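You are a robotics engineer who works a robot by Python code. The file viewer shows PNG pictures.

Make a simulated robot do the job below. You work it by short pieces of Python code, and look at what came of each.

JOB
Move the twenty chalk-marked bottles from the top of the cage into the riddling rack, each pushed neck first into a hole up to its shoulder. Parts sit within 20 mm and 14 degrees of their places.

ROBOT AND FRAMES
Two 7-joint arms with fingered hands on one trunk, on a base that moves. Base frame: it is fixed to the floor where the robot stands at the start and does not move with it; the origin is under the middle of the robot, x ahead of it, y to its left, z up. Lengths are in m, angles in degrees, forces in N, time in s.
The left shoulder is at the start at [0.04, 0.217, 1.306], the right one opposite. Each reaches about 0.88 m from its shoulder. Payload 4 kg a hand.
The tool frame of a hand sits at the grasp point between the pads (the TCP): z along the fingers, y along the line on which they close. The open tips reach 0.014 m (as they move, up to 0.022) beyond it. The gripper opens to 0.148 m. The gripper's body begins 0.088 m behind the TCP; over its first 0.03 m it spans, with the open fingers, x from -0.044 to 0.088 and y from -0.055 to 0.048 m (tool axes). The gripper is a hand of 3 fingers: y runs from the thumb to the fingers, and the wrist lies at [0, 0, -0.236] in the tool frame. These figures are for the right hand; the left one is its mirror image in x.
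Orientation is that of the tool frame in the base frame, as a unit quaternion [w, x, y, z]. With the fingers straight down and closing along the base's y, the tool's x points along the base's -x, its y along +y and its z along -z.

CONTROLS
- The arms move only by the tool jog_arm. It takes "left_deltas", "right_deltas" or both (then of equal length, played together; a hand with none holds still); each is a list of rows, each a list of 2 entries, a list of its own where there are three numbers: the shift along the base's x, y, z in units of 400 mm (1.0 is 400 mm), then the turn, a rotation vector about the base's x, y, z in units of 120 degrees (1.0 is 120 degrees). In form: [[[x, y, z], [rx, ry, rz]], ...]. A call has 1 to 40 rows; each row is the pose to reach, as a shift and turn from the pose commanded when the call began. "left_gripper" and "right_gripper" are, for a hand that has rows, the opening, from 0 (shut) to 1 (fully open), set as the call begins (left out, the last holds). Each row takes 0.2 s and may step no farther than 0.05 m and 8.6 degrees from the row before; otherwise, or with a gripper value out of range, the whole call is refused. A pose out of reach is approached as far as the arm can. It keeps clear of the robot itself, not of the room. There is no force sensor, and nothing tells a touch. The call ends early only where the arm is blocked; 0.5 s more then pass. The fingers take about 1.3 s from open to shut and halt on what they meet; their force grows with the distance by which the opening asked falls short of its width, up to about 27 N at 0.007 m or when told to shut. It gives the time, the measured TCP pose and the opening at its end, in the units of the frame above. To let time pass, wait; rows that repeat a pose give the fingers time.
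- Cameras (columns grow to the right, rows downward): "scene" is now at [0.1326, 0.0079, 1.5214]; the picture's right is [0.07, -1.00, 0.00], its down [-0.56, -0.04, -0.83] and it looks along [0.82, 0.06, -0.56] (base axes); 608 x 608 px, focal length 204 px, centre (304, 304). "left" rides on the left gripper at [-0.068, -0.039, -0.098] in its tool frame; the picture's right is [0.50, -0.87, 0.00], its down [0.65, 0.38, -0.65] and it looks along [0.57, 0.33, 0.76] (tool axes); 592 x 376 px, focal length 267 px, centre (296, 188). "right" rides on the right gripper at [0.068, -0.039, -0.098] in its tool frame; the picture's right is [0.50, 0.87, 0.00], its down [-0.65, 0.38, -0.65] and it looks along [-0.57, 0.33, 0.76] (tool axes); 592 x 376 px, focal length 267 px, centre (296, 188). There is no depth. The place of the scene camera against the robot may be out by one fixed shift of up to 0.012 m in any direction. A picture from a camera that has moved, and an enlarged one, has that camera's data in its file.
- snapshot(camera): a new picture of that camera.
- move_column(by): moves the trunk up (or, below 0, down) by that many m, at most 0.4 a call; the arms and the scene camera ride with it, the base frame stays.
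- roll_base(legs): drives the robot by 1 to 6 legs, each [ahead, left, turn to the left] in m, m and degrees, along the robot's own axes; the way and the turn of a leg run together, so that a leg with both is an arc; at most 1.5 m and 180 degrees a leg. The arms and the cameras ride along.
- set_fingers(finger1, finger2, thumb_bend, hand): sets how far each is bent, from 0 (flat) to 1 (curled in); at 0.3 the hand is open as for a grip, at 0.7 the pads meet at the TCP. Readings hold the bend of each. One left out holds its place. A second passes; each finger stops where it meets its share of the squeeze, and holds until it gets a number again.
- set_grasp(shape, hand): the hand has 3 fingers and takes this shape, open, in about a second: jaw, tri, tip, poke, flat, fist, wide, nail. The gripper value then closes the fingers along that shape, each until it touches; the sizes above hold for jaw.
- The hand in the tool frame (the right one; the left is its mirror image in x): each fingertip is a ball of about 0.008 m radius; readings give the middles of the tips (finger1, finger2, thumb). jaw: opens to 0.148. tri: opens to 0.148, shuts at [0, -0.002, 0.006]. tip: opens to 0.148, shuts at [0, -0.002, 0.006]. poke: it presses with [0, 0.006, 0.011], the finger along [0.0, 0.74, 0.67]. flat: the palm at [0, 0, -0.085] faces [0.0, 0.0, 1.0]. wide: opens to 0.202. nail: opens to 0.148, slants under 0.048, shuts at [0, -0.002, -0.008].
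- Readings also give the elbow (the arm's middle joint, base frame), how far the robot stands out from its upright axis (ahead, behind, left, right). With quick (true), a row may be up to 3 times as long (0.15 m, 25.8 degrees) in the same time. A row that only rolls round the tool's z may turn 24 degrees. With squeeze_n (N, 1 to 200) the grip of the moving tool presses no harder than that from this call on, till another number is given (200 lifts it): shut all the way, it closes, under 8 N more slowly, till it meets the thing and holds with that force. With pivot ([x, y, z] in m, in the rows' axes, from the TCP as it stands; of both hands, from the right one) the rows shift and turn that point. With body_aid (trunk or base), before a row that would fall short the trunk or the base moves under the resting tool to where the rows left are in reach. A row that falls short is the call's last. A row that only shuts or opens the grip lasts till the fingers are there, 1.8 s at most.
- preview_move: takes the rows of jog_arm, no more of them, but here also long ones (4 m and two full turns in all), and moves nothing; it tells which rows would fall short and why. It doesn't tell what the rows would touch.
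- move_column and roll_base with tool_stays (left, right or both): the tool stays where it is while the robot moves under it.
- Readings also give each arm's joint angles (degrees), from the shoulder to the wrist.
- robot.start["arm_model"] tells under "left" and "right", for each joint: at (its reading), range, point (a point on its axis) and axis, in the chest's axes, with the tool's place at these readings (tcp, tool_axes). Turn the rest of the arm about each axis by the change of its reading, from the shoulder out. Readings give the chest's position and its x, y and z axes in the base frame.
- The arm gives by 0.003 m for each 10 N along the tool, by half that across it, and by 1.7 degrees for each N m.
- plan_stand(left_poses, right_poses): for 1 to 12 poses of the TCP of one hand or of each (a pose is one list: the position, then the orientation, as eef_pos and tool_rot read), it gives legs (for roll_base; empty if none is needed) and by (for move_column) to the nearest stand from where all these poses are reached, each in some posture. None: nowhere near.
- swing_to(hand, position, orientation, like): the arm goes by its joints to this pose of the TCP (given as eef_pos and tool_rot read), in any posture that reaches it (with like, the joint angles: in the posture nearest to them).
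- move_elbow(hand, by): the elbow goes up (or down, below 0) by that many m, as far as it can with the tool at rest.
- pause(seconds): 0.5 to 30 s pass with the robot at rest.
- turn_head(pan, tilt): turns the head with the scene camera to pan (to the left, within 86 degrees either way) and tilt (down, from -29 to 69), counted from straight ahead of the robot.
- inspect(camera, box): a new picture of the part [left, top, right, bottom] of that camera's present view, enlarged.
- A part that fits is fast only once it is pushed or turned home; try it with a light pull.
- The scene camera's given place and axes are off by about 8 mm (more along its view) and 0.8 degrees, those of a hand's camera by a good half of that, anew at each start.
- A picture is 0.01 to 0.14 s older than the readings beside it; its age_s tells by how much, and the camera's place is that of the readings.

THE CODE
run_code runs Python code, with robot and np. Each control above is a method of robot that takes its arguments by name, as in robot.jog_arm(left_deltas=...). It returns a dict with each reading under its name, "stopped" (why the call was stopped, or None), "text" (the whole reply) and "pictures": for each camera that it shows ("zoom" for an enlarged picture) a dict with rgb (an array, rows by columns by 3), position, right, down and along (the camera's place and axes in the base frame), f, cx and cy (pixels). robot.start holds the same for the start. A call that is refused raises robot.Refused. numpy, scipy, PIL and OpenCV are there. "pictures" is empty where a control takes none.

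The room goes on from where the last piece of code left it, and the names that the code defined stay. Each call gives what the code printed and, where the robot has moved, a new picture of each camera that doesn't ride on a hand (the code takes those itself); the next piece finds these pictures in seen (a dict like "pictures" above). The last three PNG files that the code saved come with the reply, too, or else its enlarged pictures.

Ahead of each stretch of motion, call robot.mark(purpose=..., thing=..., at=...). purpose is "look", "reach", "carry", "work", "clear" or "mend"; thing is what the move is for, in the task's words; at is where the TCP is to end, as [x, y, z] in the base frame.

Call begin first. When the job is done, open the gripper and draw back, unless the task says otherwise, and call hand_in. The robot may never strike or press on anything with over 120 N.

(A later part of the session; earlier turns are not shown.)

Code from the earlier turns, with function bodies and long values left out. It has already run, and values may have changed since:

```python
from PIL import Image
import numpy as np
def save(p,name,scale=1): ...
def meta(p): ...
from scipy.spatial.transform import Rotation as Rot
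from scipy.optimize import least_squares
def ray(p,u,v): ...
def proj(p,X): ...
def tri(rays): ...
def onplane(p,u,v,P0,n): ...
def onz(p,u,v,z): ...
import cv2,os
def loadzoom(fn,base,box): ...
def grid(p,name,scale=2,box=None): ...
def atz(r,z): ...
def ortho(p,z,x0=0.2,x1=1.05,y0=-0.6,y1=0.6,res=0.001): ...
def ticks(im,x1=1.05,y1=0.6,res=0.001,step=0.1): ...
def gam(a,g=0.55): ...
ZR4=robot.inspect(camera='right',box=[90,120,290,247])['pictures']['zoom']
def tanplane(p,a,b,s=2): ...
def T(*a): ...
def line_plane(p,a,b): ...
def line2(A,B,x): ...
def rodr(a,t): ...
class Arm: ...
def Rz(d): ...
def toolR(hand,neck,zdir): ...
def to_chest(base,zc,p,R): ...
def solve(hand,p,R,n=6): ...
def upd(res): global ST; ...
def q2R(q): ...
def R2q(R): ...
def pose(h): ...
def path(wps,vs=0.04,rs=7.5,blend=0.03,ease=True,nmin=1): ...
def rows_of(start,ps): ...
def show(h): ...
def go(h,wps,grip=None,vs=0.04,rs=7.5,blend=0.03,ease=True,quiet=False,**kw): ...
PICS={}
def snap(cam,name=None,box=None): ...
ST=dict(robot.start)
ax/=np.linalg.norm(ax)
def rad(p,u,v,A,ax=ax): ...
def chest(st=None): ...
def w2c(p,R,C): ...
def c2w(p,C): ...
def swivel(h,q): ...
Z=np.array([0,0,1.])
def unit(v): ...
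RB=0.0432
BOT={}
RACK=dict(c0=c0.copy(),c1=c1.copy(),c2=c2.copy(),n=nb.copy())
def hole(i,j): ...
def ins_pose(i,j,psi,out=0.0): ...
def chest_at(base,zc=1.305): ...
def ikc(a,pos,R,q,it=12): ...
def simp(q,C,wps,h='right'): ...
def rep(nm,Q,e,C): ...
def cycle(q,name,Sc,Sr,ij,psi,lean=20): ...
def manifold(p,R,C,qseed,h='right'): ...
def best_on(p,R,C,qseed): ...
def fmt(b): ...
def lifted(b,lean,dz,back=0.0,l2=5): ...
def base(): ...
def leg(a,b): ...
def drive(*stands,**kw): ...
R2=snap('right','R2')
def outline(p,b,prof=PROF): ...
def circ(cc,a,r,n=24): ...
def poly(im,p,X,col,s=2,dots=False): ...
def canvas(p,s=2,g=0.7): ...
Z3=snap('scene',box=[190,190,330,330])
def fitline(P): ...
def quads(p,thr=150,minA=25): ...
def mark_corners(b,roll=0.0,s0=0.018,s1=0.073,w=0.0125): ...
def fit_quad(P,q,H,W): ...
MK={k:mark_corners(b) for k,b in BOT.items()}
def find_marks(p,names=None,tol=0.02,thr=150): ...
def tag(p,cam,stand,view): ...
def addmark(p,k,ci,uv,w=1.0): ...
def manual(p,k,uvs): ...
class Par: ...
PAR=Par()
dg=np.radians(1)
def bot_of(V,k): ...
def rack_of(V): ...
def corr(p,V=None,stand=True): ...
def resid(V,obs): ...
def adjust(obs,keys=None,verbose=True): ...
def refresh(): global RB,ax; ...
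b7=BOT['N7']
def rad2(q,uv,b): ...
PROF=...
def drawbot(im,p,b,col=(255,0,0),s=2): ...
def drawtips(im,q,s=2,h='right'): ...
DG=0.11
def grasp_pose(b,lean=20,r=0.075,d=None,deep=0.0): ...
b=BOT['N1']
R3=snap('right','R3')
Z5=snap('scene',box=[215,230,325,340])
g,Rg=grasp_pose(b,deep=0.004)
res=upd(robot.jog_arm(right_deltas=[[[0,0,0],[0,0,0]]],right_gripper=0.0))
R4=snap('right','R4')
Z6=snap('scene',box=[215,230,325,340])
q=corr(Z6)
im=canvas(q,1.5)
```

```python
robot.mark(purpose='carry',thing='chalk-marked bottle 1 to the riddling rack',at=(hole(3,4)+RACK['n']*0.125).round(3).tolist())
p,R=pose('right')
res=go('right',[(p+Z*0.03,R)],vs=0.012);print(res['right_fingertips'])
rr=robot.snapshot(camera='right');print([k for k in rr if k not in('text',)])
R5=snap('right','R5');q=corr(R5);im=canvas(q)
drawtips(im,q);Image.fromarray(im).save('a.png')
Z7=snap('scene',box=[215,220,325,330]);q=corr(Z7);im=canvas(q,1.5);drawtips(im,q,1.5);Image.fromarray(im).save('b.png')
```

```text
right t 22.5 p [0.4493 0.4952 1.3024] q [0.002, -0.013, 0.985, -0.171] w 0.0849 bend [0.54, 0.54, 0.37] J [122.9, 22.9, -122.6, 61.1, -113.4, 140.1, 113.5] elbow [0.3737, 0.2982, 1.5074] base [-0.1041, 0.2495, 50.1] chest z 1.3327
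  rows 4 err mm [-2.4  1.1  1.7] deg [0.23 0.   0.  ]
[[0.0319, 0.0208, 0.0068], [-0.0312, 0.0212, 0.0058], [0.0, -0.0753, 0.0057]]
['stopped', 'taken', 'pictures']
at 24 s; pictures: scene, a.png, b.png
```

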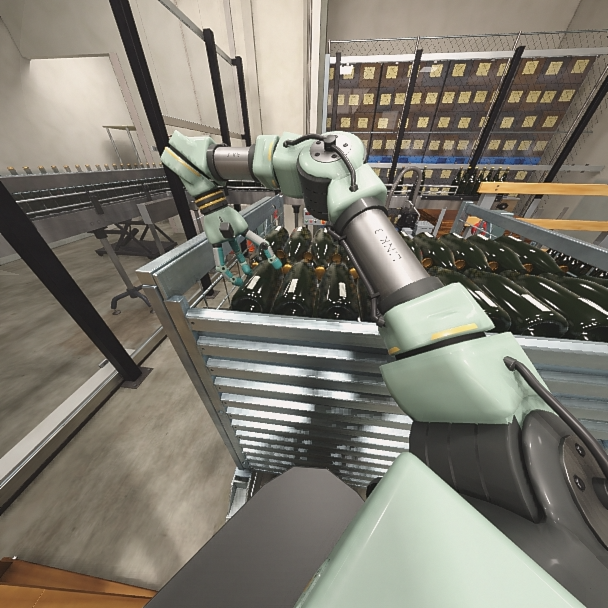

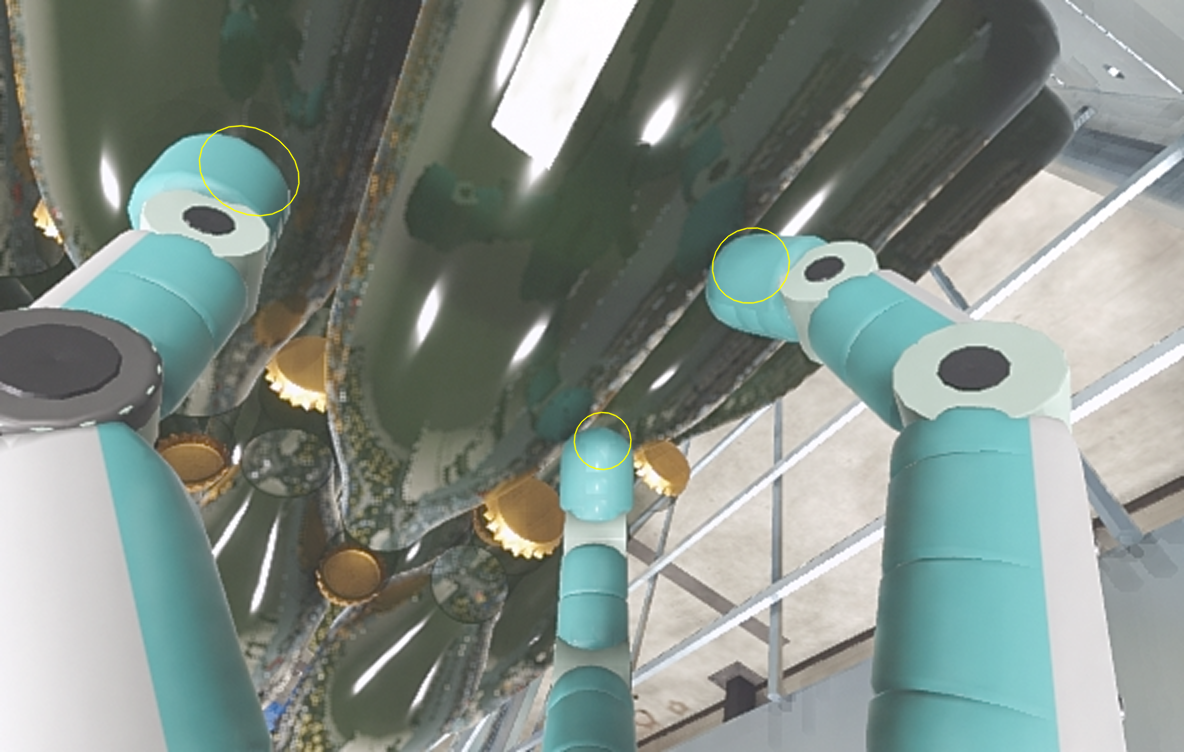

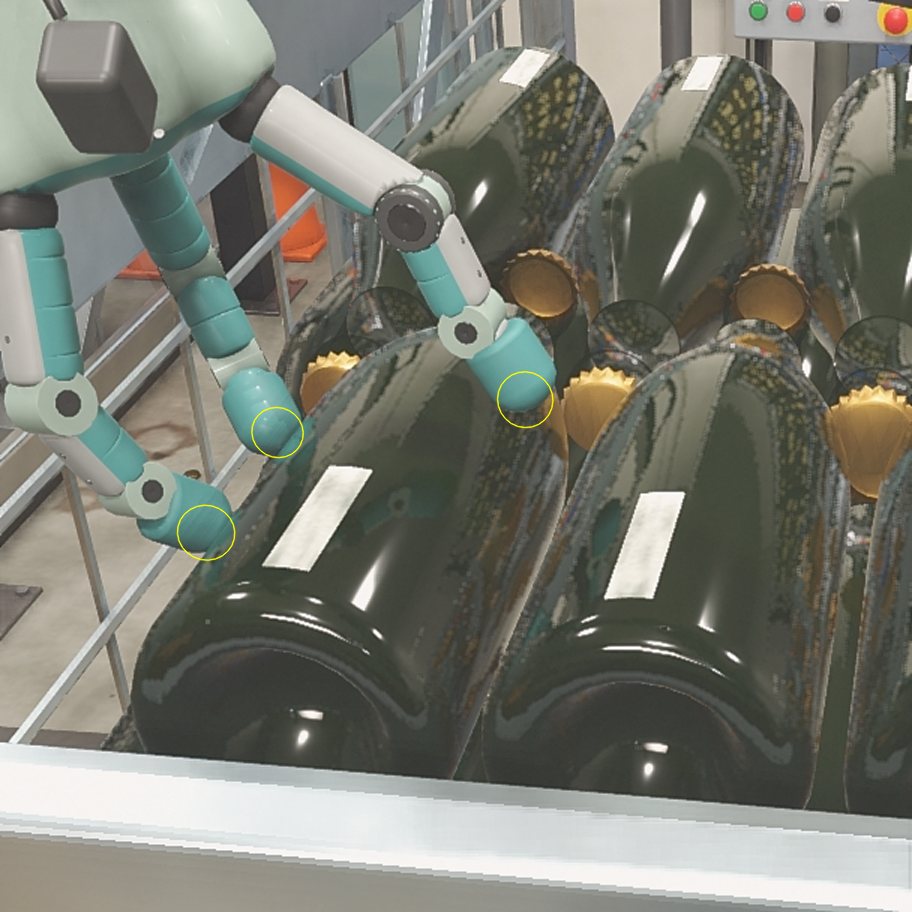

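```python
for k in ('R2','R3','R4','R5'):
    s=PICS[k]['st'];print(k,s['right_eef_pos'],s['right_bend'],s['right_fingertips'],s['right_gripper_width'])
Za=snap('scene',box=[262,245,302,285]);q=corr(Za);im=canvas(q,1.5,0.8);drawtips(im,q,1.5);Image.fromarray(im).save('a.png')
Zb_=snap('scene',box=[212,255,262,305]);q=corr(Zb_);im=canvas(q,1.5,0.8);drawtips(im,q,1.5);Image.fromarray(im).save('b.png')
Zc_=snap('right',box=[0,50,200,230]);q=corr(Zc_);im=canvas(q,2,0.8);drawtips(im,q,2);Image.fromarray(im).save('c.png')
print(meta({k:v for k,v in Za.items() if k!='st'}))
```

```text
R2 [0.4357, 0.487, 1.3678] [0.34, 0.34, 0.34] [[0.0651, 0.0362, 0.0065], [-0.0644, 0.0371, 0.0064], [0.001, -0.0747, 0.0063]] 0.1337
R3 [0.4531, 0.4923, 1.2721] [0.34, 0.34, 0.34] [[0.0651, 0.0362, 0.0065], [-0.0644, 0.0371, 0.0064], [0.001, -0.0747, 0.0063]] 0.1337
R4 [0.4517, 0.4941, 1.2707] [0.49, 0.49, 0.36] [[0.0404, 0.0245, 0.0055], [-0.0404, 0.0237, 0.0058], [0.0001, -0.0761, 0.006]] 0.0965
R5 [0.4493, 0.4952, 1.3024] [0.54, 0.54, 0.37] [[0.0319, 0.0208, 0.0068], [-0.0312, 0.0212, 0.0058], [0.0, -0.0753, 0.0057]] 0.0849
{'position': [0.0169, 0.2916, 1.5471], 'right': [0.1434, -0.9897, 0.0062], 'down': [-0.5826, -0.0895, -0.8079], 'along': [0.8001, 0.1122, -0.5893], 'f': 3097.0, 'cx': 638.4, 'cy': 896.8, 'age_s': 0.093, 'cam': 'scene'}
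at 27 s; pictures: a.png, b.png, c.png
```

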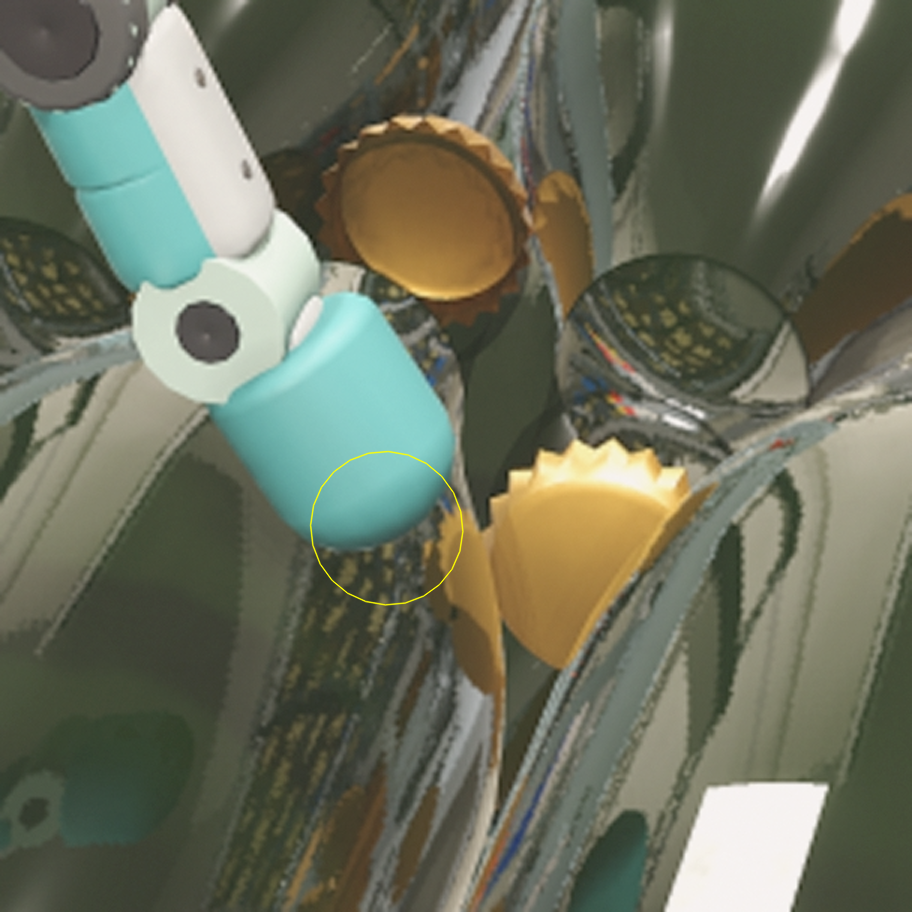

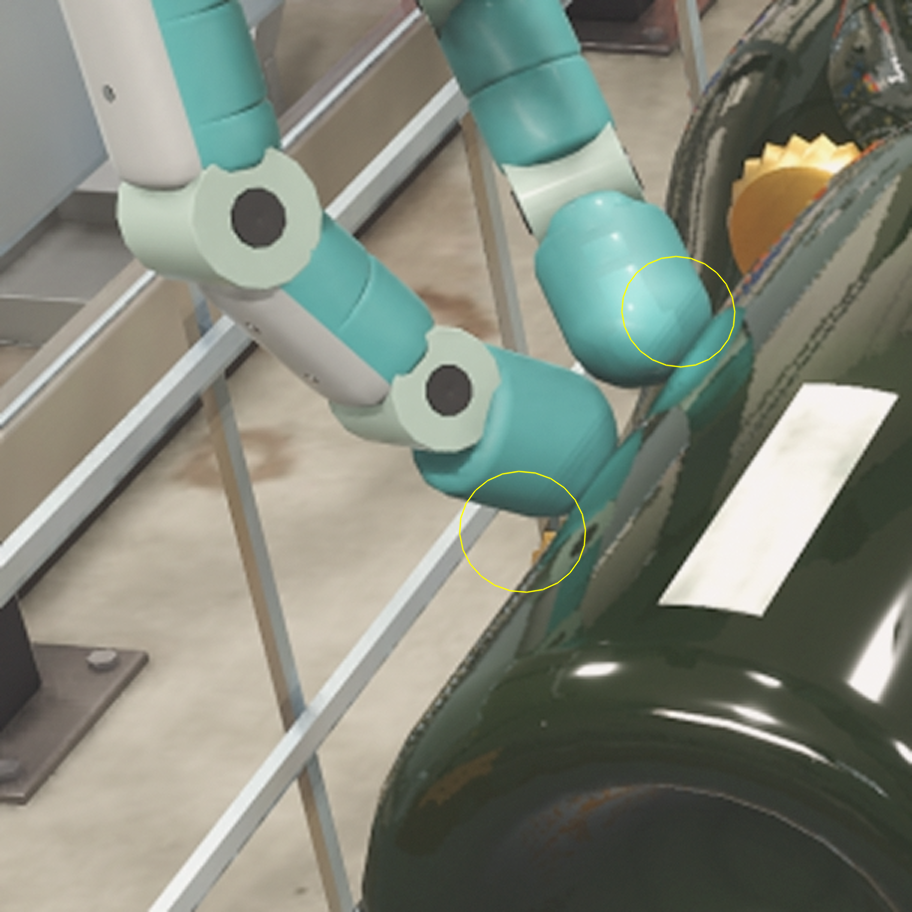

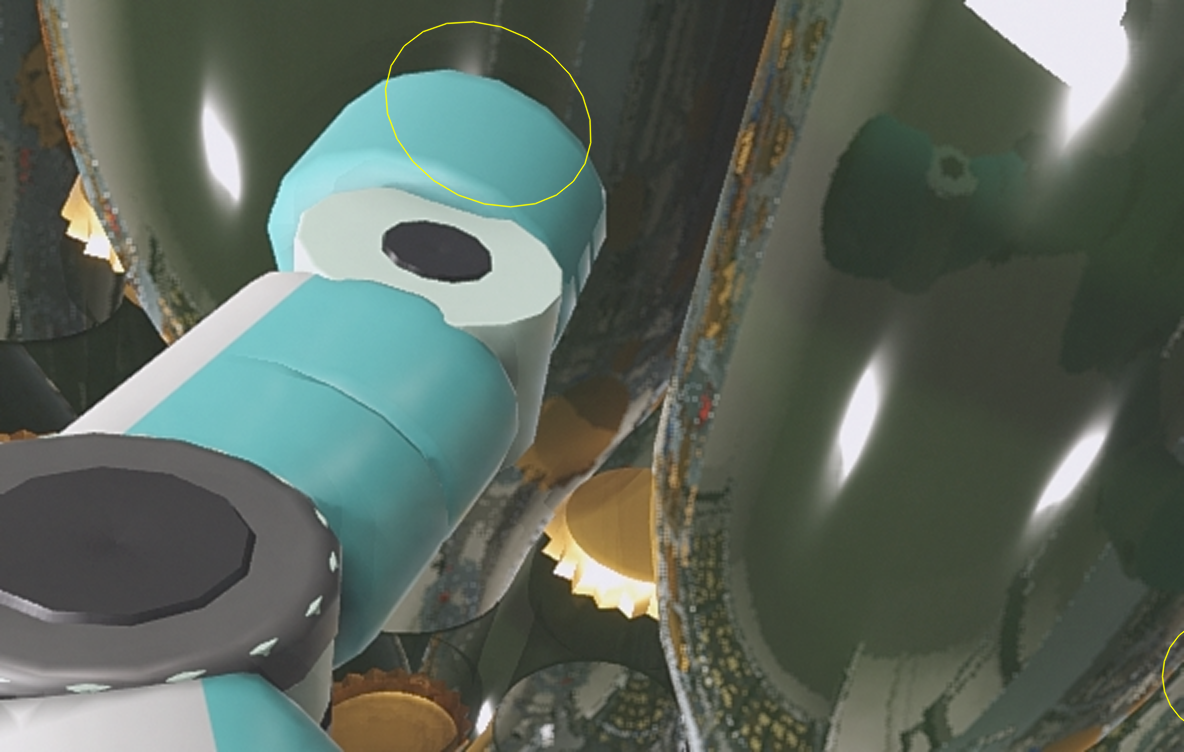

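```python
res=upd(robot.pause(seconds=0.5));show('right');print(res['right_fingertips'])
print(robot.jog_arm.__doc__)
Za=snap('scene',box=[215,220,325,330]);q=corr(Za);im=canvas(q,1.5,0.8);drawtips(im,q,1.5);Image.fromarray(im).save('a.png')
R6=snap('right','R6');q=corr(R6);im=canvas(q);drawtips(im,q);drawbot(im,q,BOT['N1']);Image.fromarray(im).save('b.png')
```

```text
right t 27.7 p [0.4476 0.5014 1.3112] q [0.006, -0.017, 0.985, -0.173] w 0.0252 bend [0.74, 0.74, 0.56] J [123.8, 21.7, -123.9, 59.4, -113.4, 141.2, 111.1] elbow [0.368, 0.3034, 1.5163] base [-0.1041, 0.2495, 50.1] chest z 1.3334
[[0.0045, -0.0073, 0.002], [-0.0044, -0.007, 0.0023], [0.0003, -0.0257, 0.0006]]
None
at 28 s; pictures: scene, a.png, b.png
```

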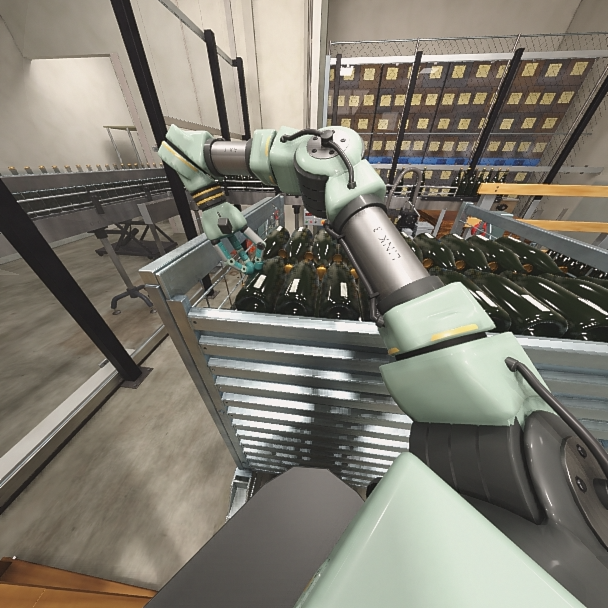

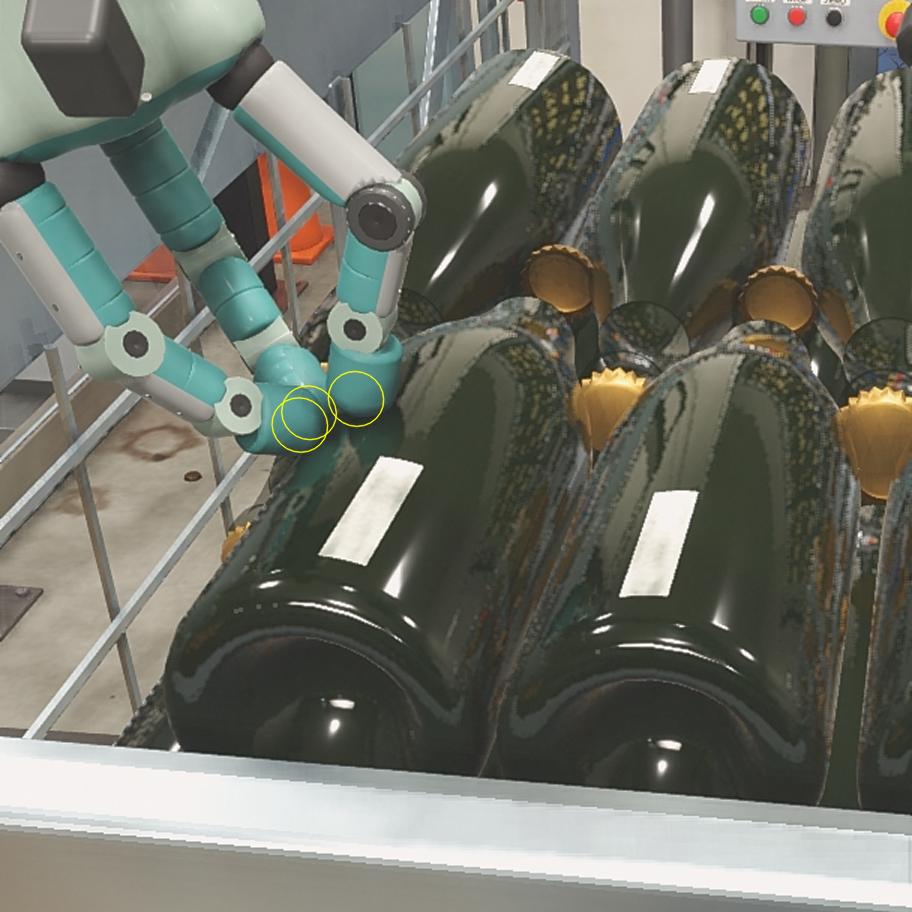

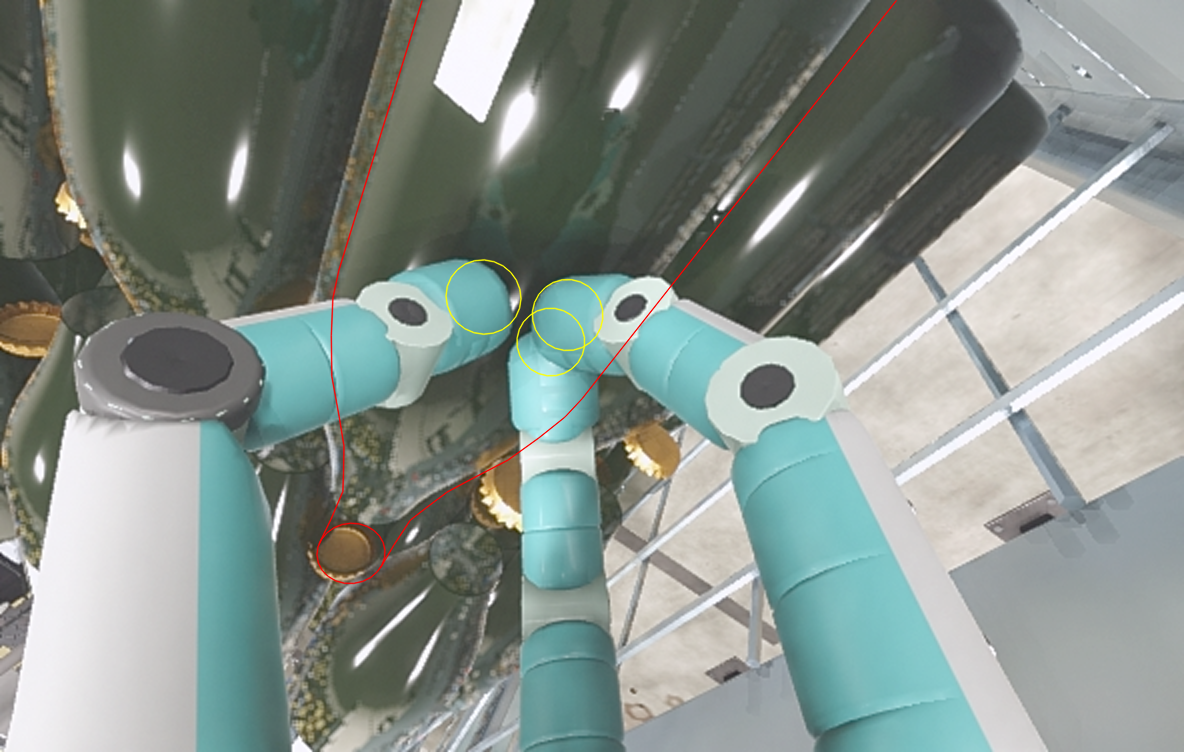

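```python
robot.mark(purpose='mend',thing='chalk-marked bottle 1, slipped from the grip',at=[0.452,0.494,1.33])
res=upd(robot.jog_arm(right_deltas=[[[0,0,0.02/0.4],[0,0,0]],[[0,0,0.03/0.4],[0,0,0]]],right_gripper=0.905));show('right');print(res['right_fingertips'])
Za=snap('scene',box=[215,220,325,330]);q=corr(Za);im=canvas(q,1.5,0.8);drawtips(im,q,1.5);Image.fromarray(im).save('a.png')
R7=snap('right','R7');q=corr(R7);im=canvas(q);drawtips(im,q);drawbot(im,q,BOT['N1']);drawbot(im,q,BOT['N2']);Image.fromarray(im).save('b.png')
```

```text
right t 28.8 p [0.4524 0.4931 1.3304] q [0.003, -0.016, 0.985, -0.173] w 0.1282 bend [0.32, 0.33, 0.36] J [125.9, 19.9, -127.1, 56.0, -112.9, 144.0, 105.8] elbow [0.3572, 0.3057, 1.5293] base [-0.1041, 0.2491, 50.1] chest z 1.3344
[[0.0665, 0.0393, 0.0049], [-0.0665, 0.0389, 0.0052], [0.0003, -0.0758, 0.0057]]
at 29 s; pictures: scene, a.png, b.png
```

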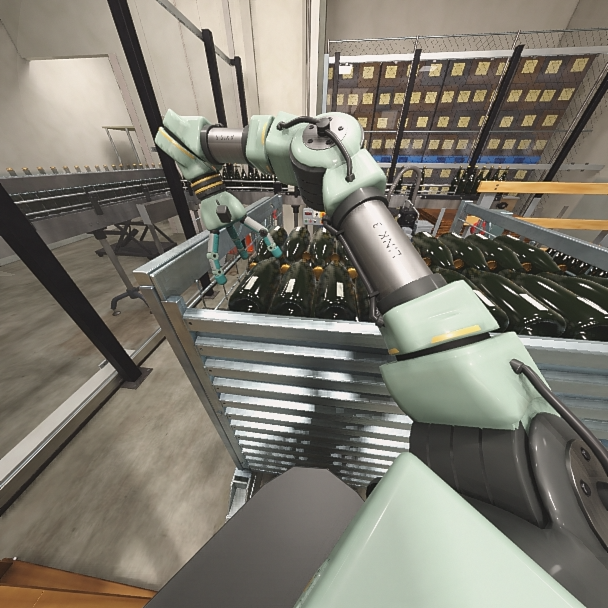

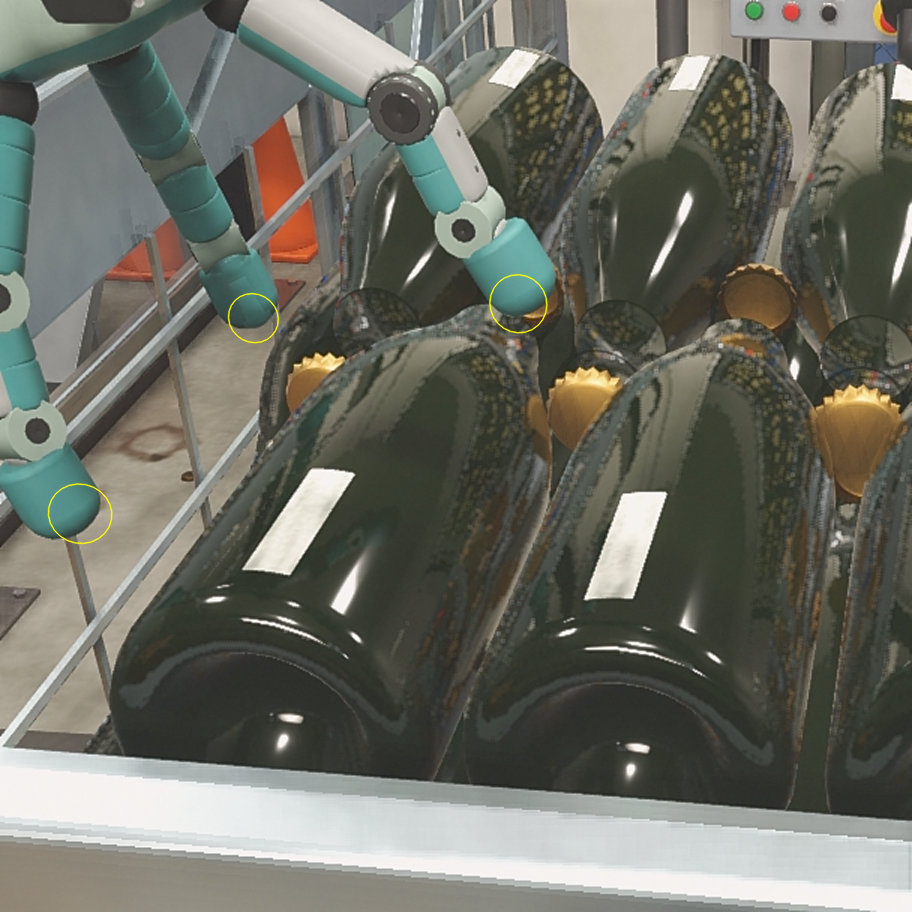

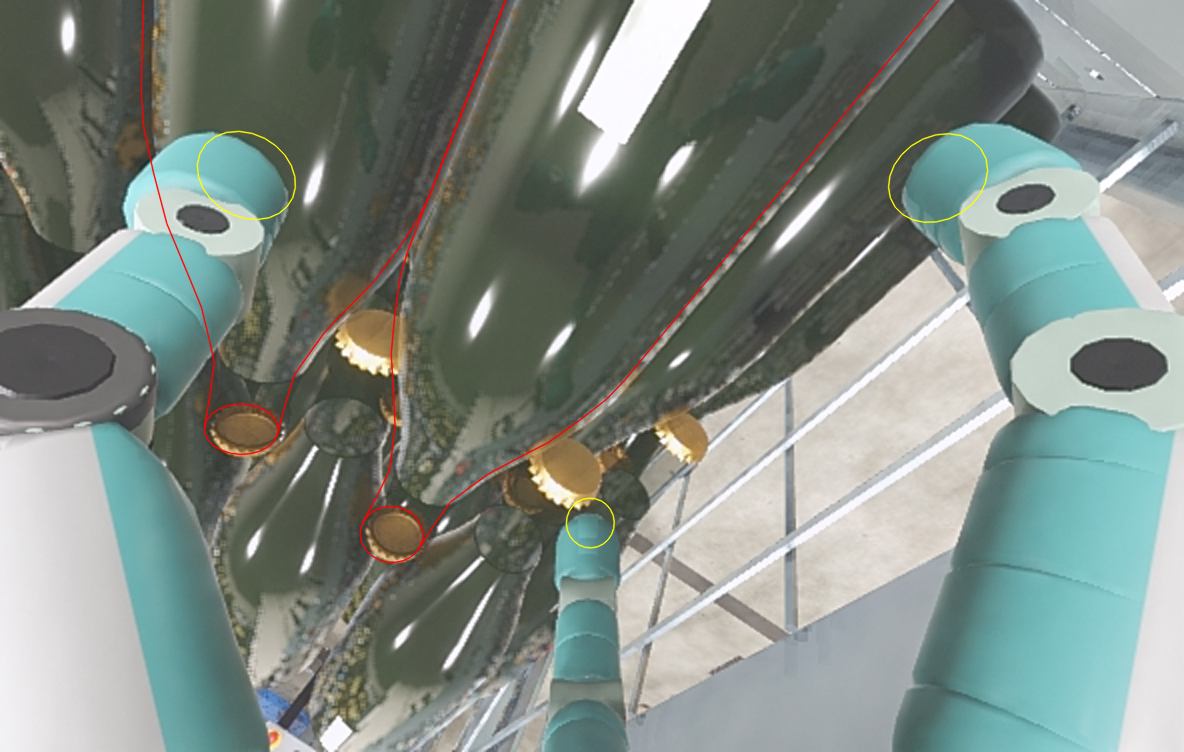

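```python
from scipy.spatial import ConvexHull
def feat(p,kind):
    key='_f'+kind
    if key not in p:
        a=np.asarray(p['rgb']).astype(np.float32)
        if kind=='mark': f=np.clip((a.min(2)-60)/170,0,1)
        elif kind=='cap': f=np.clip(((a[...,0]-a[...,2])/(a.sum(2)+40)-0.05)/0.16,0,1)*np.clip((a[...,0]-a[...,1]+6)/14,0,1)
        elif kind=='hole': f=np.clip(np.minimum((a[...,0]-a[...,2])/100,a[...,0]/190),0,1.3)
        p[key]=cv2.GaussianBlur(f,(0,0),0.7)
    return p[key]
def mark_edges(q,X4,n=(14,5)):
    P=[];N=[];cc=proj(q,X4.mean(0))[0]
    for k in range(4):
        A,B=X4[k],X4[(k+1)%4];m=n[k%2];t=np.linspace(0.1,0.9,m) if k%2==0 else np.linspace(0.2,0.8,m)
        Y=A+np.outer(t,B-A)
        if ((Y-q['position'])@q['along']).min()<0.03: continue
        u=proj(q,Y);d=unit(u[-1]-u[0]);nn=np.array([d[1],-d[0]])
        if nn@(u.mean(0)-cc)<0: nn=-nn
        P.append(Y);N.append(np.tile(nn,(m,1)))
    return (np.vstack(P),np.vstack(N)) if P else (np.zeros((0,3)),np.zeros((0,2)))
def hull_edges(q,X):
    if ((X-q['position'])@q['along']).min()<0.03: return np.zeros((0,3)),np.zeros((0,2))
    u=proj(q,X);h=ConvexHull(u).vertices;d=u[np.roll(h,-1)]-u[np.roll(h,1)];nn=np.stack([d[:,1],-d[:,0]],1);nn/=np.linalg.norm(nn,axis=1)[:,None]
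    nn*=np.sign(((u[h]-u.mean(0))*nn).sum(1))[:,None];return X[h],nn
def cap_pts(b):
    L=PAR.v['dims'][3];return np.vstack([circ(b['base']+b['ax']*(L-0.0008),b['ax'],0.0148,20)[:-1],circ(b['base']+b['ax']*(L-0.0065),b['ax'],0.016,20)[:-1]])
def search(p,q,X,N,kind,w,sign=-1,thr=0.08):
    F=feat(p,kind);u=proj(q,X);t=np.arange(-w,w+0.01,0.25);H,W=F.shape
    xs=(u[:,None,0]+t*N[:,None,0]-0.5).astype(np.float32);ys=(u[:,None,1]+t*N[:,None,1]-0.5).astype(np.float32)
    v=cv2.remap(F,np.clip(xs,-5,W+5),np.clip(ys,-5,H+5),cv2.INTER_LINEAR,borderMode=cv2.BORDER_REPLICATE)
    g=np.zeros_like(v);g[:,2:-2]=sign*(v[:,4:]-v[:,:-4]);g2=g*np.exp(-0.5*(t/w)**2*0.7);k=g2.argmax(1);i=np.arange(len(X))
    e=u+t[k][:,None]*N;ok=(g[i,k]>thr)&(k>2)&(k<len(t)-3)&(e[:,0]>2)&(e[:,1]>2)&(e[:,0]<W-2)&(e[:,1]<H-2)
    return e,ok
def xf(x,c0): 
    R=Rot.from_rotvec(x[3:]).as_matrix();return lambda X:(X-c0)@R.T+c0+x[:3]
def fitx(pics,model,c0,sig,ws=(10,6,4,2.5),x0=None):
    """finds the small motion x of the model (about c0) that fits the pictures. model(q)-> list of (X,N,kind,sign,weight)"""
    x=np.zeros(6) if x0 is None else np.array(x0,float);sig=np.array(sig,float);qs=[corr(p) for p in pics]
    for w in ws:
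        D=[]
        for p,q in zip(pics,qs):
            for X,N,kind,sign,wt in model(q):
                if len(X)==0: continue
                e,ok=search(p,q,xf(x,c0)(X),N,kind,w*max(1,q['f']/400),sign)
                if ok.sum(): D.append((q,X[ok],N[ok],e[ok],wt))
        if not D: return x,[],None
        sc=max(w/4,0.6)
        def F(y):
            T_=xf(y*sig,c0);r=np.concatenate([((proj(q,T_(X))-e)*N).sum(1)*wt/max(1,q['f']/400) for q,X,N,e,wt in D])
            return np.r_[np.sign(r)*sc*np.sqrt(np.log1p((r/sc)**2))/1.0,y]
        s=least_squares(F,x/sig);x=s.x*sig
    sd=np.sqrt(np.diag(np.linalg.inv(s.jac.T@s.jac)))*sig
    return x,D,sd
def drawfit(im,q,D,x,c0,s=2):
    for q2,X,N,e,wt in D:
        if q2['f']!=q['f'] or q2['cam']!=q['cam']: continue
        u=proj(q2,xf(x,c0)(X));r=np.abs(((u-e)*N).sum(1))/max(1,q['f']/400)
        for (a,b),rr in zip(e*s,r): cv2.circle(im,(int(a),int(b)),1,(0,255,0) if rr<0.8 else (255,0,255),-1)
LEFT=[k for k in BOT]
def cage_model(names):
    def m(q):
        out=[]
        for k in names:
            X,N=mark_edges(q,MK[k]);d=np.linalg.norm(MK[k].mean(0)-q['position']);out.append((X,N,'mark',-1,1.0 if d<0.3 else 0.5))
            X,N=hull_edges(q,cap_pts(BOT[k]));out.append((X,N,'cap',-1,0.6))
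        return out
    return m
def toolpose(p):
    """tool pose that belongs to a right-hand picture"""
    B=np.stack([p['right'],p['down'],p['along']],1);R=B@MOUNT[1].T;U,_,V=np.linalg.svd(R);R=U@V;return np.array(p['position'])-R@MOUNT[0],R
ms=[]
for k in ('R1','R2','R3','R4','R7'):
    p=PICS[k];R=q2R(p['st']['right_tool_rot']);ms.append((R.T@(p['position']-np.array(p['st']['right_eef_pos'])),R.T@np.stack([p['right'],p['down'],p['along']],1)));print(k,ms[-1][0],ms[-1][1][:,2])
MOUNT=(np.mean([m[0] for m in ms],0),Rot.from_matrix([m[1] for m in ms]).mean().as_matrix())
for k in ('R2','R3','R4','R7'):
    p=PICS[k];c0_=np.array(p['position']);x,D,sd=fitx([p],cage_model(['N1','N2','N3','F1','F2','F3']),c0_,[0.003]*3+[0.15*dg]*3)
    print(k,'shift mm',(x[:3]*1000).round(1),np.degrees(x[3:]).round(2),'sd',(sd[:3]*1000).round(1),sum(len(d[1]) for d in D))
q=corr(p);im=canvas(q);drawfit(im,q,D,x,c0_);Image.fromarray(im).save('a.png')
```

```text
R1 [ 0.068  -0.0373 -0.0959] [-0.5688  0.3247  0.7557]
R2 [ 0.0689 -0.0399 -0.0982] [-0.5656  0.3279  0.7566]
R3 [ 0.0691 -0.0413 -0.0996] [-0.565   0.3267  0.7577]
R4 [ 0.0686 -0.0413 -0.0971] [-0.5677  0.3279  0.7551]
R7 [ 0.0685 -0.04   -0.0976] [-0.5677  0.3259  0.756 ]
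R2 shift mm [0.3 0.1 0.5] [-0.01  0.08  0.06] sd [0.4 0.4 1. ] 201
R3 shift mm [0.4 0.3 1. ] [0.05 0.05 0.13] sd [0.2 0.3 0.6] 53
R4 shift mm [0.9 0.6 0.4] [0.02 0.01 0.01] sd [0.2 0.3 0.5] 59
R7 shift mm [-1.2  2.6  1.2] [ 0.01  0.01 -0.05] sd [0.4 0.3 0.8] 116
at 29 s; pictures: a.png
```

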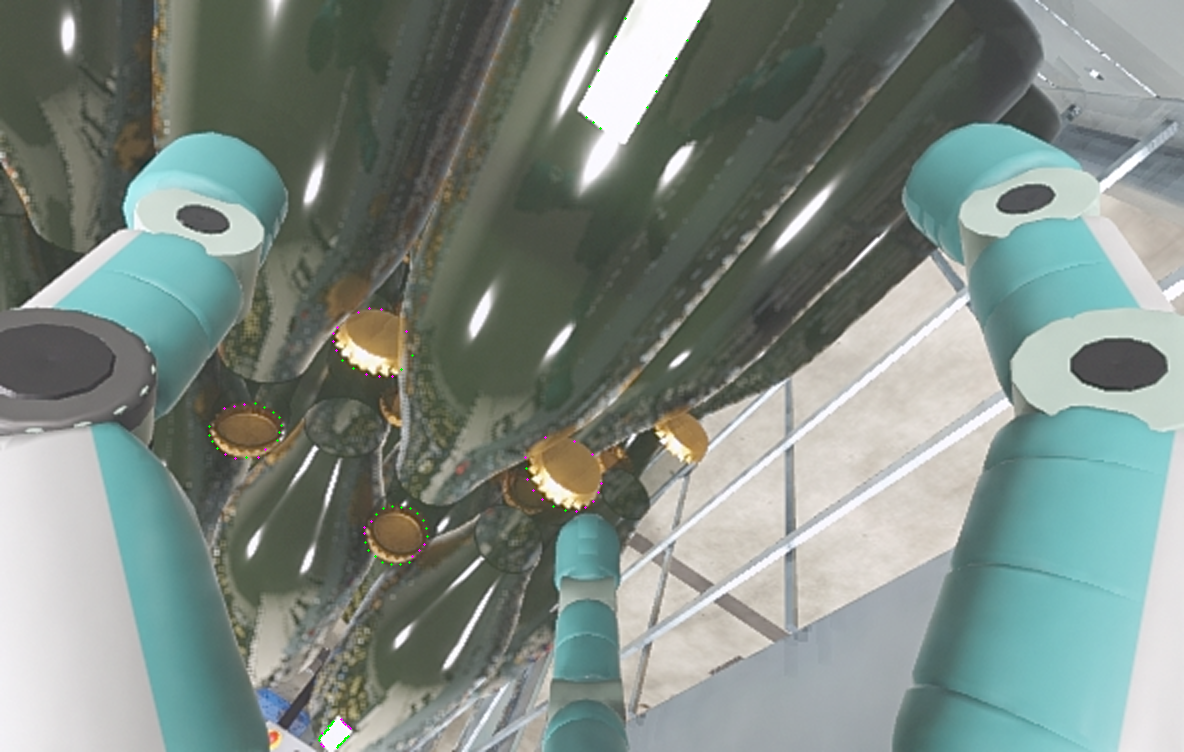

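```python
MOUNT=(np.array([0.0683,-0.0394,-0.0978]),MOUNT[1])
def locate_cage(names,pics=None,draw=None):
    p=snap('right');pics=[p]+(pics or []);c0_=np.array(p['position'])
    x,D,sd=fitx(pics,cage_model(names),c0_,[0.003]*3+[0.15*dg]*3)
    tp,tR=toolpose(p);Ri=Rot.from_rotvec(x[3:]).as_matrix().T
    pv=c0_+Ri@(tp-c0_-x[:3]);Rv=Ri@tR
    print('cage shift mm',(x[:3]*1000).round(1),np.degrees(x[3:]).round(2),'sd',(sd[:3]*1000).round(1),'n',sum(len(d[1]) for d in D),'| tool seen',pv,'cam-given',tp,'read',pose('right')[0])
    if draw:
        q=corr(p);im=canvas(q);drawfit(im,q,D,x,c0_);Image.fromarray(im).save(draw)
    return pv,Rv,p
pv,Rv,R8=locate_cage(['N1','N2','N3','F1','F2','F3'],draw='a.png')
pv2,Rv2,_=locate_cage(['N2','N3','F1','F2','F3'])
```

```text
cage shift mm [-1.1  2.6  1. ] [ 0.01  0.01 -0.03] sd [0.4 0.3 0.8] n 117 | tool seen [0.4534 0.4898 1.3295] cam-given [0.4523 0.4924 1.3305] read [0.4524 0.4931 1.3304]
cage shift mm [ 1.8  2.6 -0.7] [-0.01  0.02 -0.03] sd [0.9 0.8 1. ] n 79 | tool seen [0.4505 0.4898 1.3312] cam-given [0.4523 0.4924 1.3305] read [0.4524 0.4931 1.3304]
at 29 s; pictures: a.png
```

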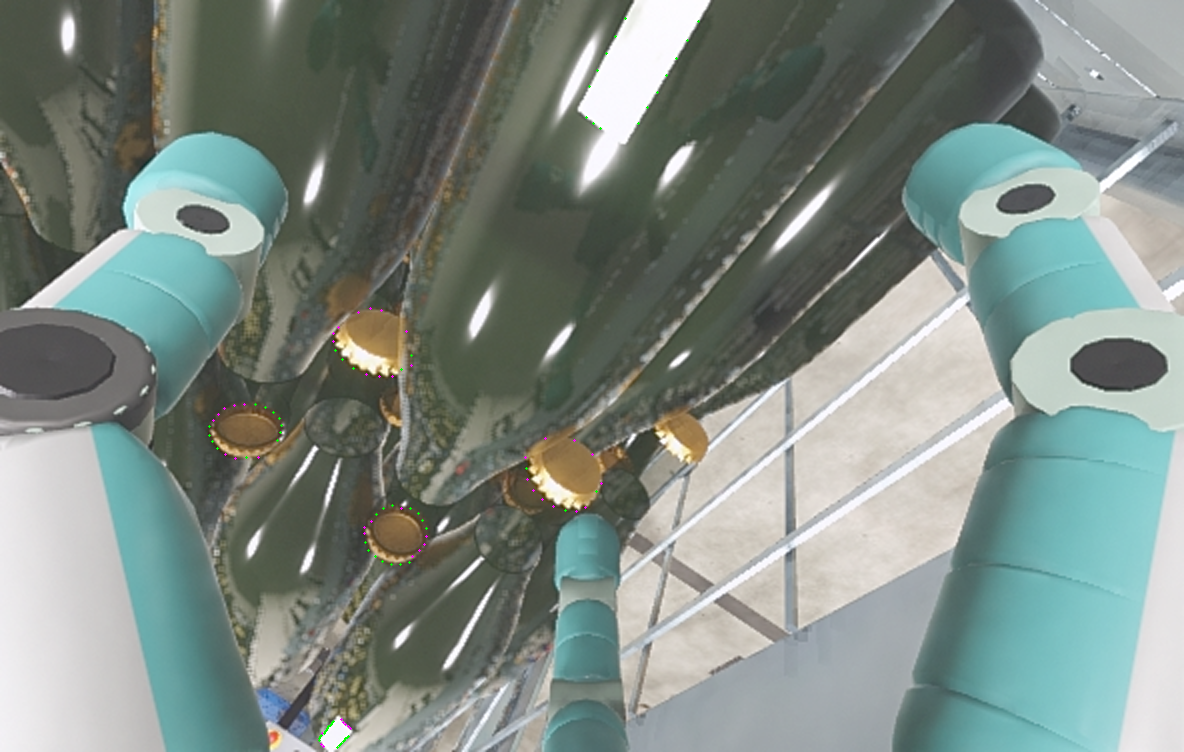

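```python
def go(h,wps,grip=None,vs=0.04,rs=7.5,blend=0.03,ease=True,quiet=False,start=None,hold=0,**kw):
    st=start or pose(h);ps=path([st]+[(np.array(p,float),R) for p,R in wps],vs,rs,blend,ease)
    rows=rows_of(st,ps)
    if hold: rows=[[[0,0,0],[0,0,0]]]*hold+rows
    assert len(rows)<=40,len(rows)
    a={h+'_deltas':rows}
    if grip is not None:a[h+'_gripper']=grip
    res=upd(robot.jog_arm(**a,**kw))
    p,R=pose(h);e=p-ps[-1][0];er=np.degrees(Rot.from_matrix(R@ps[-1][1].T).as_rotvec())
    if not quiet: show(h);print('  rows',len(rows),'err mm',(e*1000).round(1),'deg',er.round(2),'tips',res[h+'_fingertips'])
    return res
def grasp_pose(b,lean=23,r=0.0725,d=None,deep=0.0015):
    d=d or DG;a=b['ax'];f=np.cross(Z,a);f/=np.linalg.norm(f);l=np.radians(lean)
    zt=-(np.cos(l)*Z+np.sin(l)*f);R=toolR('right',a,zt)
    th=b['base']+a*d-0.0475*f+(0.0228-deep)*Z
    return th-R@np.array([0,-r-0.001,-0.001]),R
DG=0.113
b=BOT['N1'];g,Rg=grasp_pose(b);f=np.cross(Z,b['ax']);print(g)
robot.mark(purpose='mend',thing='chalk-marked bottle 1, gripped anew and deeper',at=g.round(3).tolist())
res=go('right',[(g+Z*0.03+f*0.0045,Rg),(g,Rg)],grip=0.865,vs=0.016,blend=0.012,start=(pv,Rv))
pv,Rv,R9=locate_cage(['N1','N2','N3','F1','F2','F3'],draw='a.png')
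Za=snap('scene',box=[225,245,305,325]);q=corr(Za);im=canvas(q,1.5,0.8);drawtips(im,q,1.5);Image.fromarray(im).save('b.png')
```

```text
[0.456  0.4873 1.2638]
right t 30.6 p [0.4535 0.4901 1.2657] q [0.002, -0.015, 0.98, -0.199] w 0.1283 bend [0.36, 0.35, 0.35] J [119.2, 22.6, -123.4, 62.0, -113.9, 138.4, 115.3] elbow [0.378, 0.3067, 1.4871] base [-0.1041, 0.2494, 50.1] chest z 1.3345
  rows 6 err mm [-2.5  2.8  1.9] deg [0.04 0.12 0.02] tips [[0.0616, 0.0359, 0.0063], [-0.0619, 0.0357, 0.0058], [0.0005, -0.0739, 0.004]]
cage shift mm [-1.   1.3 -0.9] [ 0.06 -0.01  0.01] sd [0.2 0.4 0.6] n 48 | tool seen [0.4546 0.4886 1.2656] cam-given [0.4537 0.4901 1.2647] read [0.4535 0.4901 1.2657]
at 31 s; pictures: scene, a.png, b.png
```

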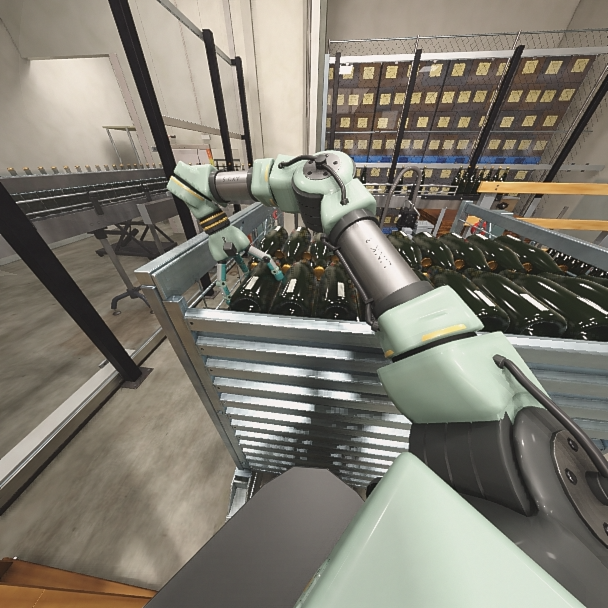

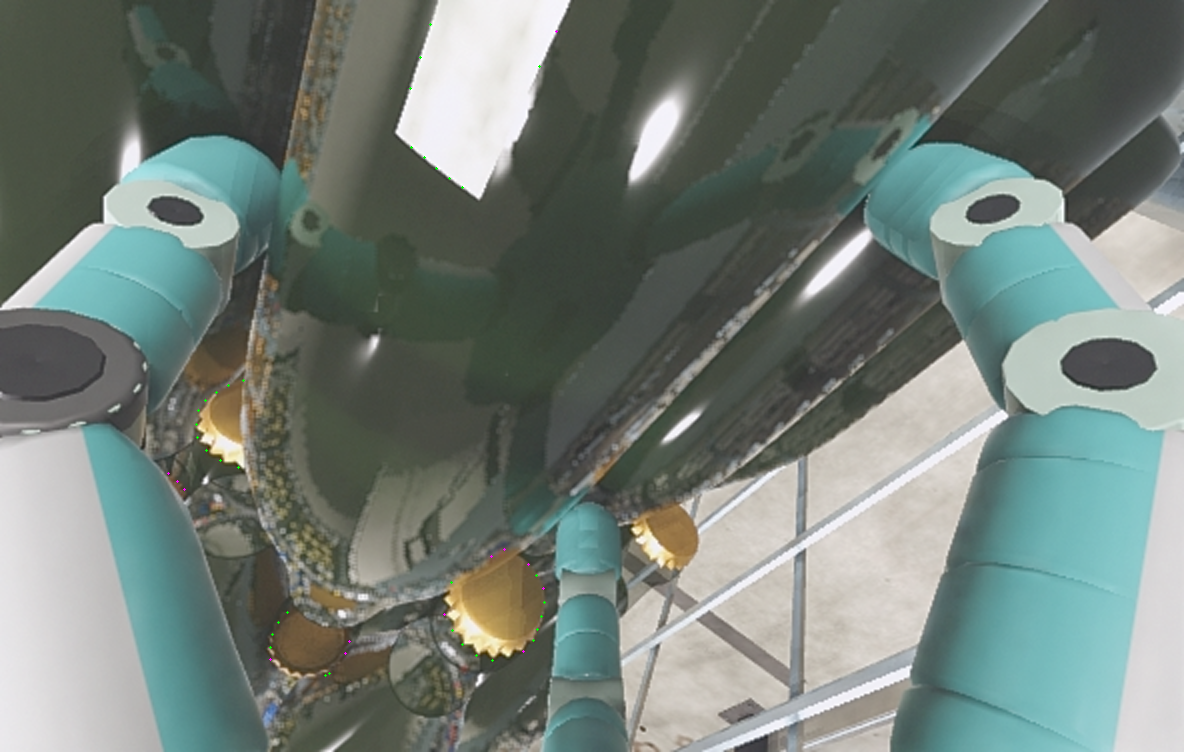

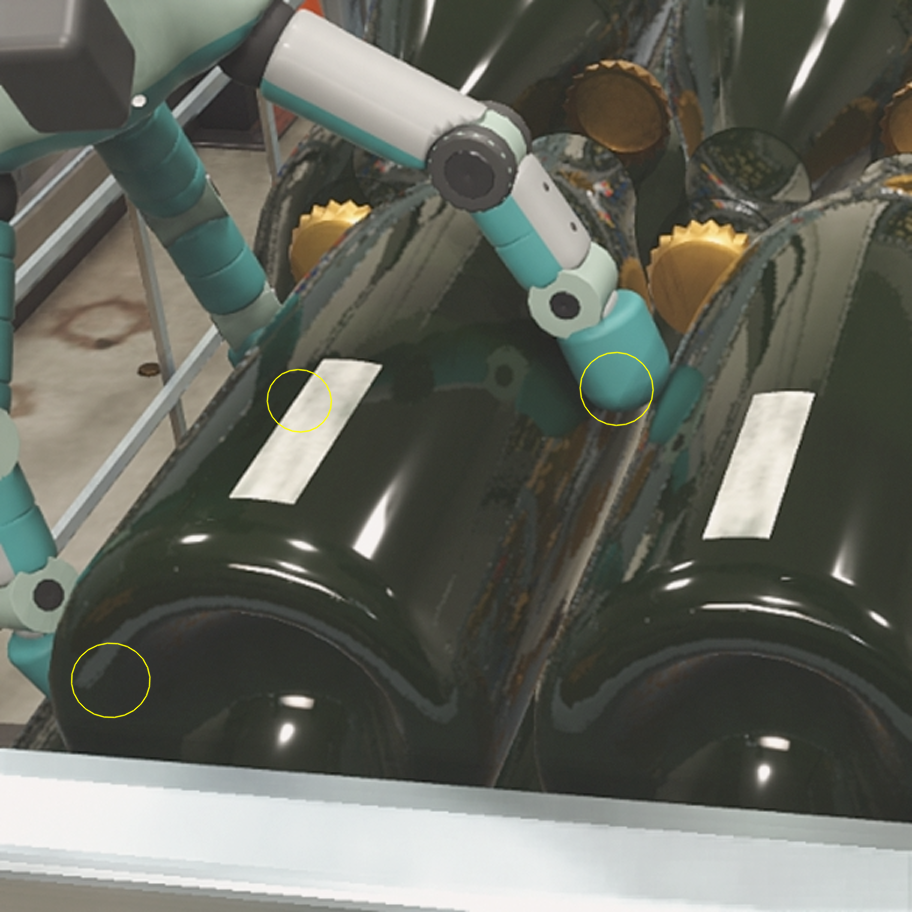

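```python
res=upd(robot.jog_arm(right_deltas=[[[0,0,0],[0,0,0]]],right_gripper=0.55));show('right');print(res['right_fingertips'])
pv,Rv,R10=locate_cage(['N1','N2','N3','F1','F2','F3'],draw='a.png')
res=upd(robot.pause(seconds=0.5));show('right');print(res['right_fingertips'])
pv,Rv,R10=locate_cage(['N1','N2','N3','F1','F2','F3'],draw='a.png')
Za=snap('scene',box=[225,245,305,325]);q=corr(Za);im=canvas(q,1.5,0.8);drawtips(im,q,1.5);Image.fromarray(im).save('b.png')
```

```text
right t 32.5 p [0.4532 0.4899 1.2653] q [0.001, -0.015, 0.98, -0.198] w 0.0821 bend [0.56, 0.56, 0.4] J [119.2, 22.9, -123.1, 62.4, -113.9, 138.2, 115.8] elbow [0.381, 0.305, 1.489] base [-0.1041, 0.2494, 50.1] chest z 1.3345
[[0.0278, 0.025, 0.0035], [-0.0274, 0.0242, 0.0036], [0.0001, -0.0727, 0.005]]
cage shift mm [-1.5  0.2 -1.4] [0.08 0.07 0.1 ] sd [0.3 0.4 0.6] n 55 | tool seen [0.4545 0.4885 1.2652] cam-given [0.4529 0.4889 1.2637] read [0.4532 0.4899 1.2653]
right t 33.0 p [0.4533 0.4903 1.2655] q [0.002, -0.014, 0.98, -0.197] w 0.0885 bend [0.51, 0.51, 0.4] J [119.2, 23.0, -122.9, 62.6, -113.9, 138.1, 116.0] elbow [0.381, 0.305, 1.489] base [-0.1041, 0.2495, 50.1] chest z 1.3345
[[0.0343, 0.0252, 0.0051], [-0.0364, 0.0247, 0.0046], [0.0006, -0.0728, 0.0054]]
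cage shift mm [-0.6  1.   0.5] [ 0.1  -0.01  0.04] sd [0.2 0.3 0.5] n 53 | tool seen [0.4545 0.4892 1.2651] cam-given [0.4539 0.4904 1.2657] read [0.4533 0.4903 1.2655]
at 33 s; pictures: scene, a.png, b.png
```

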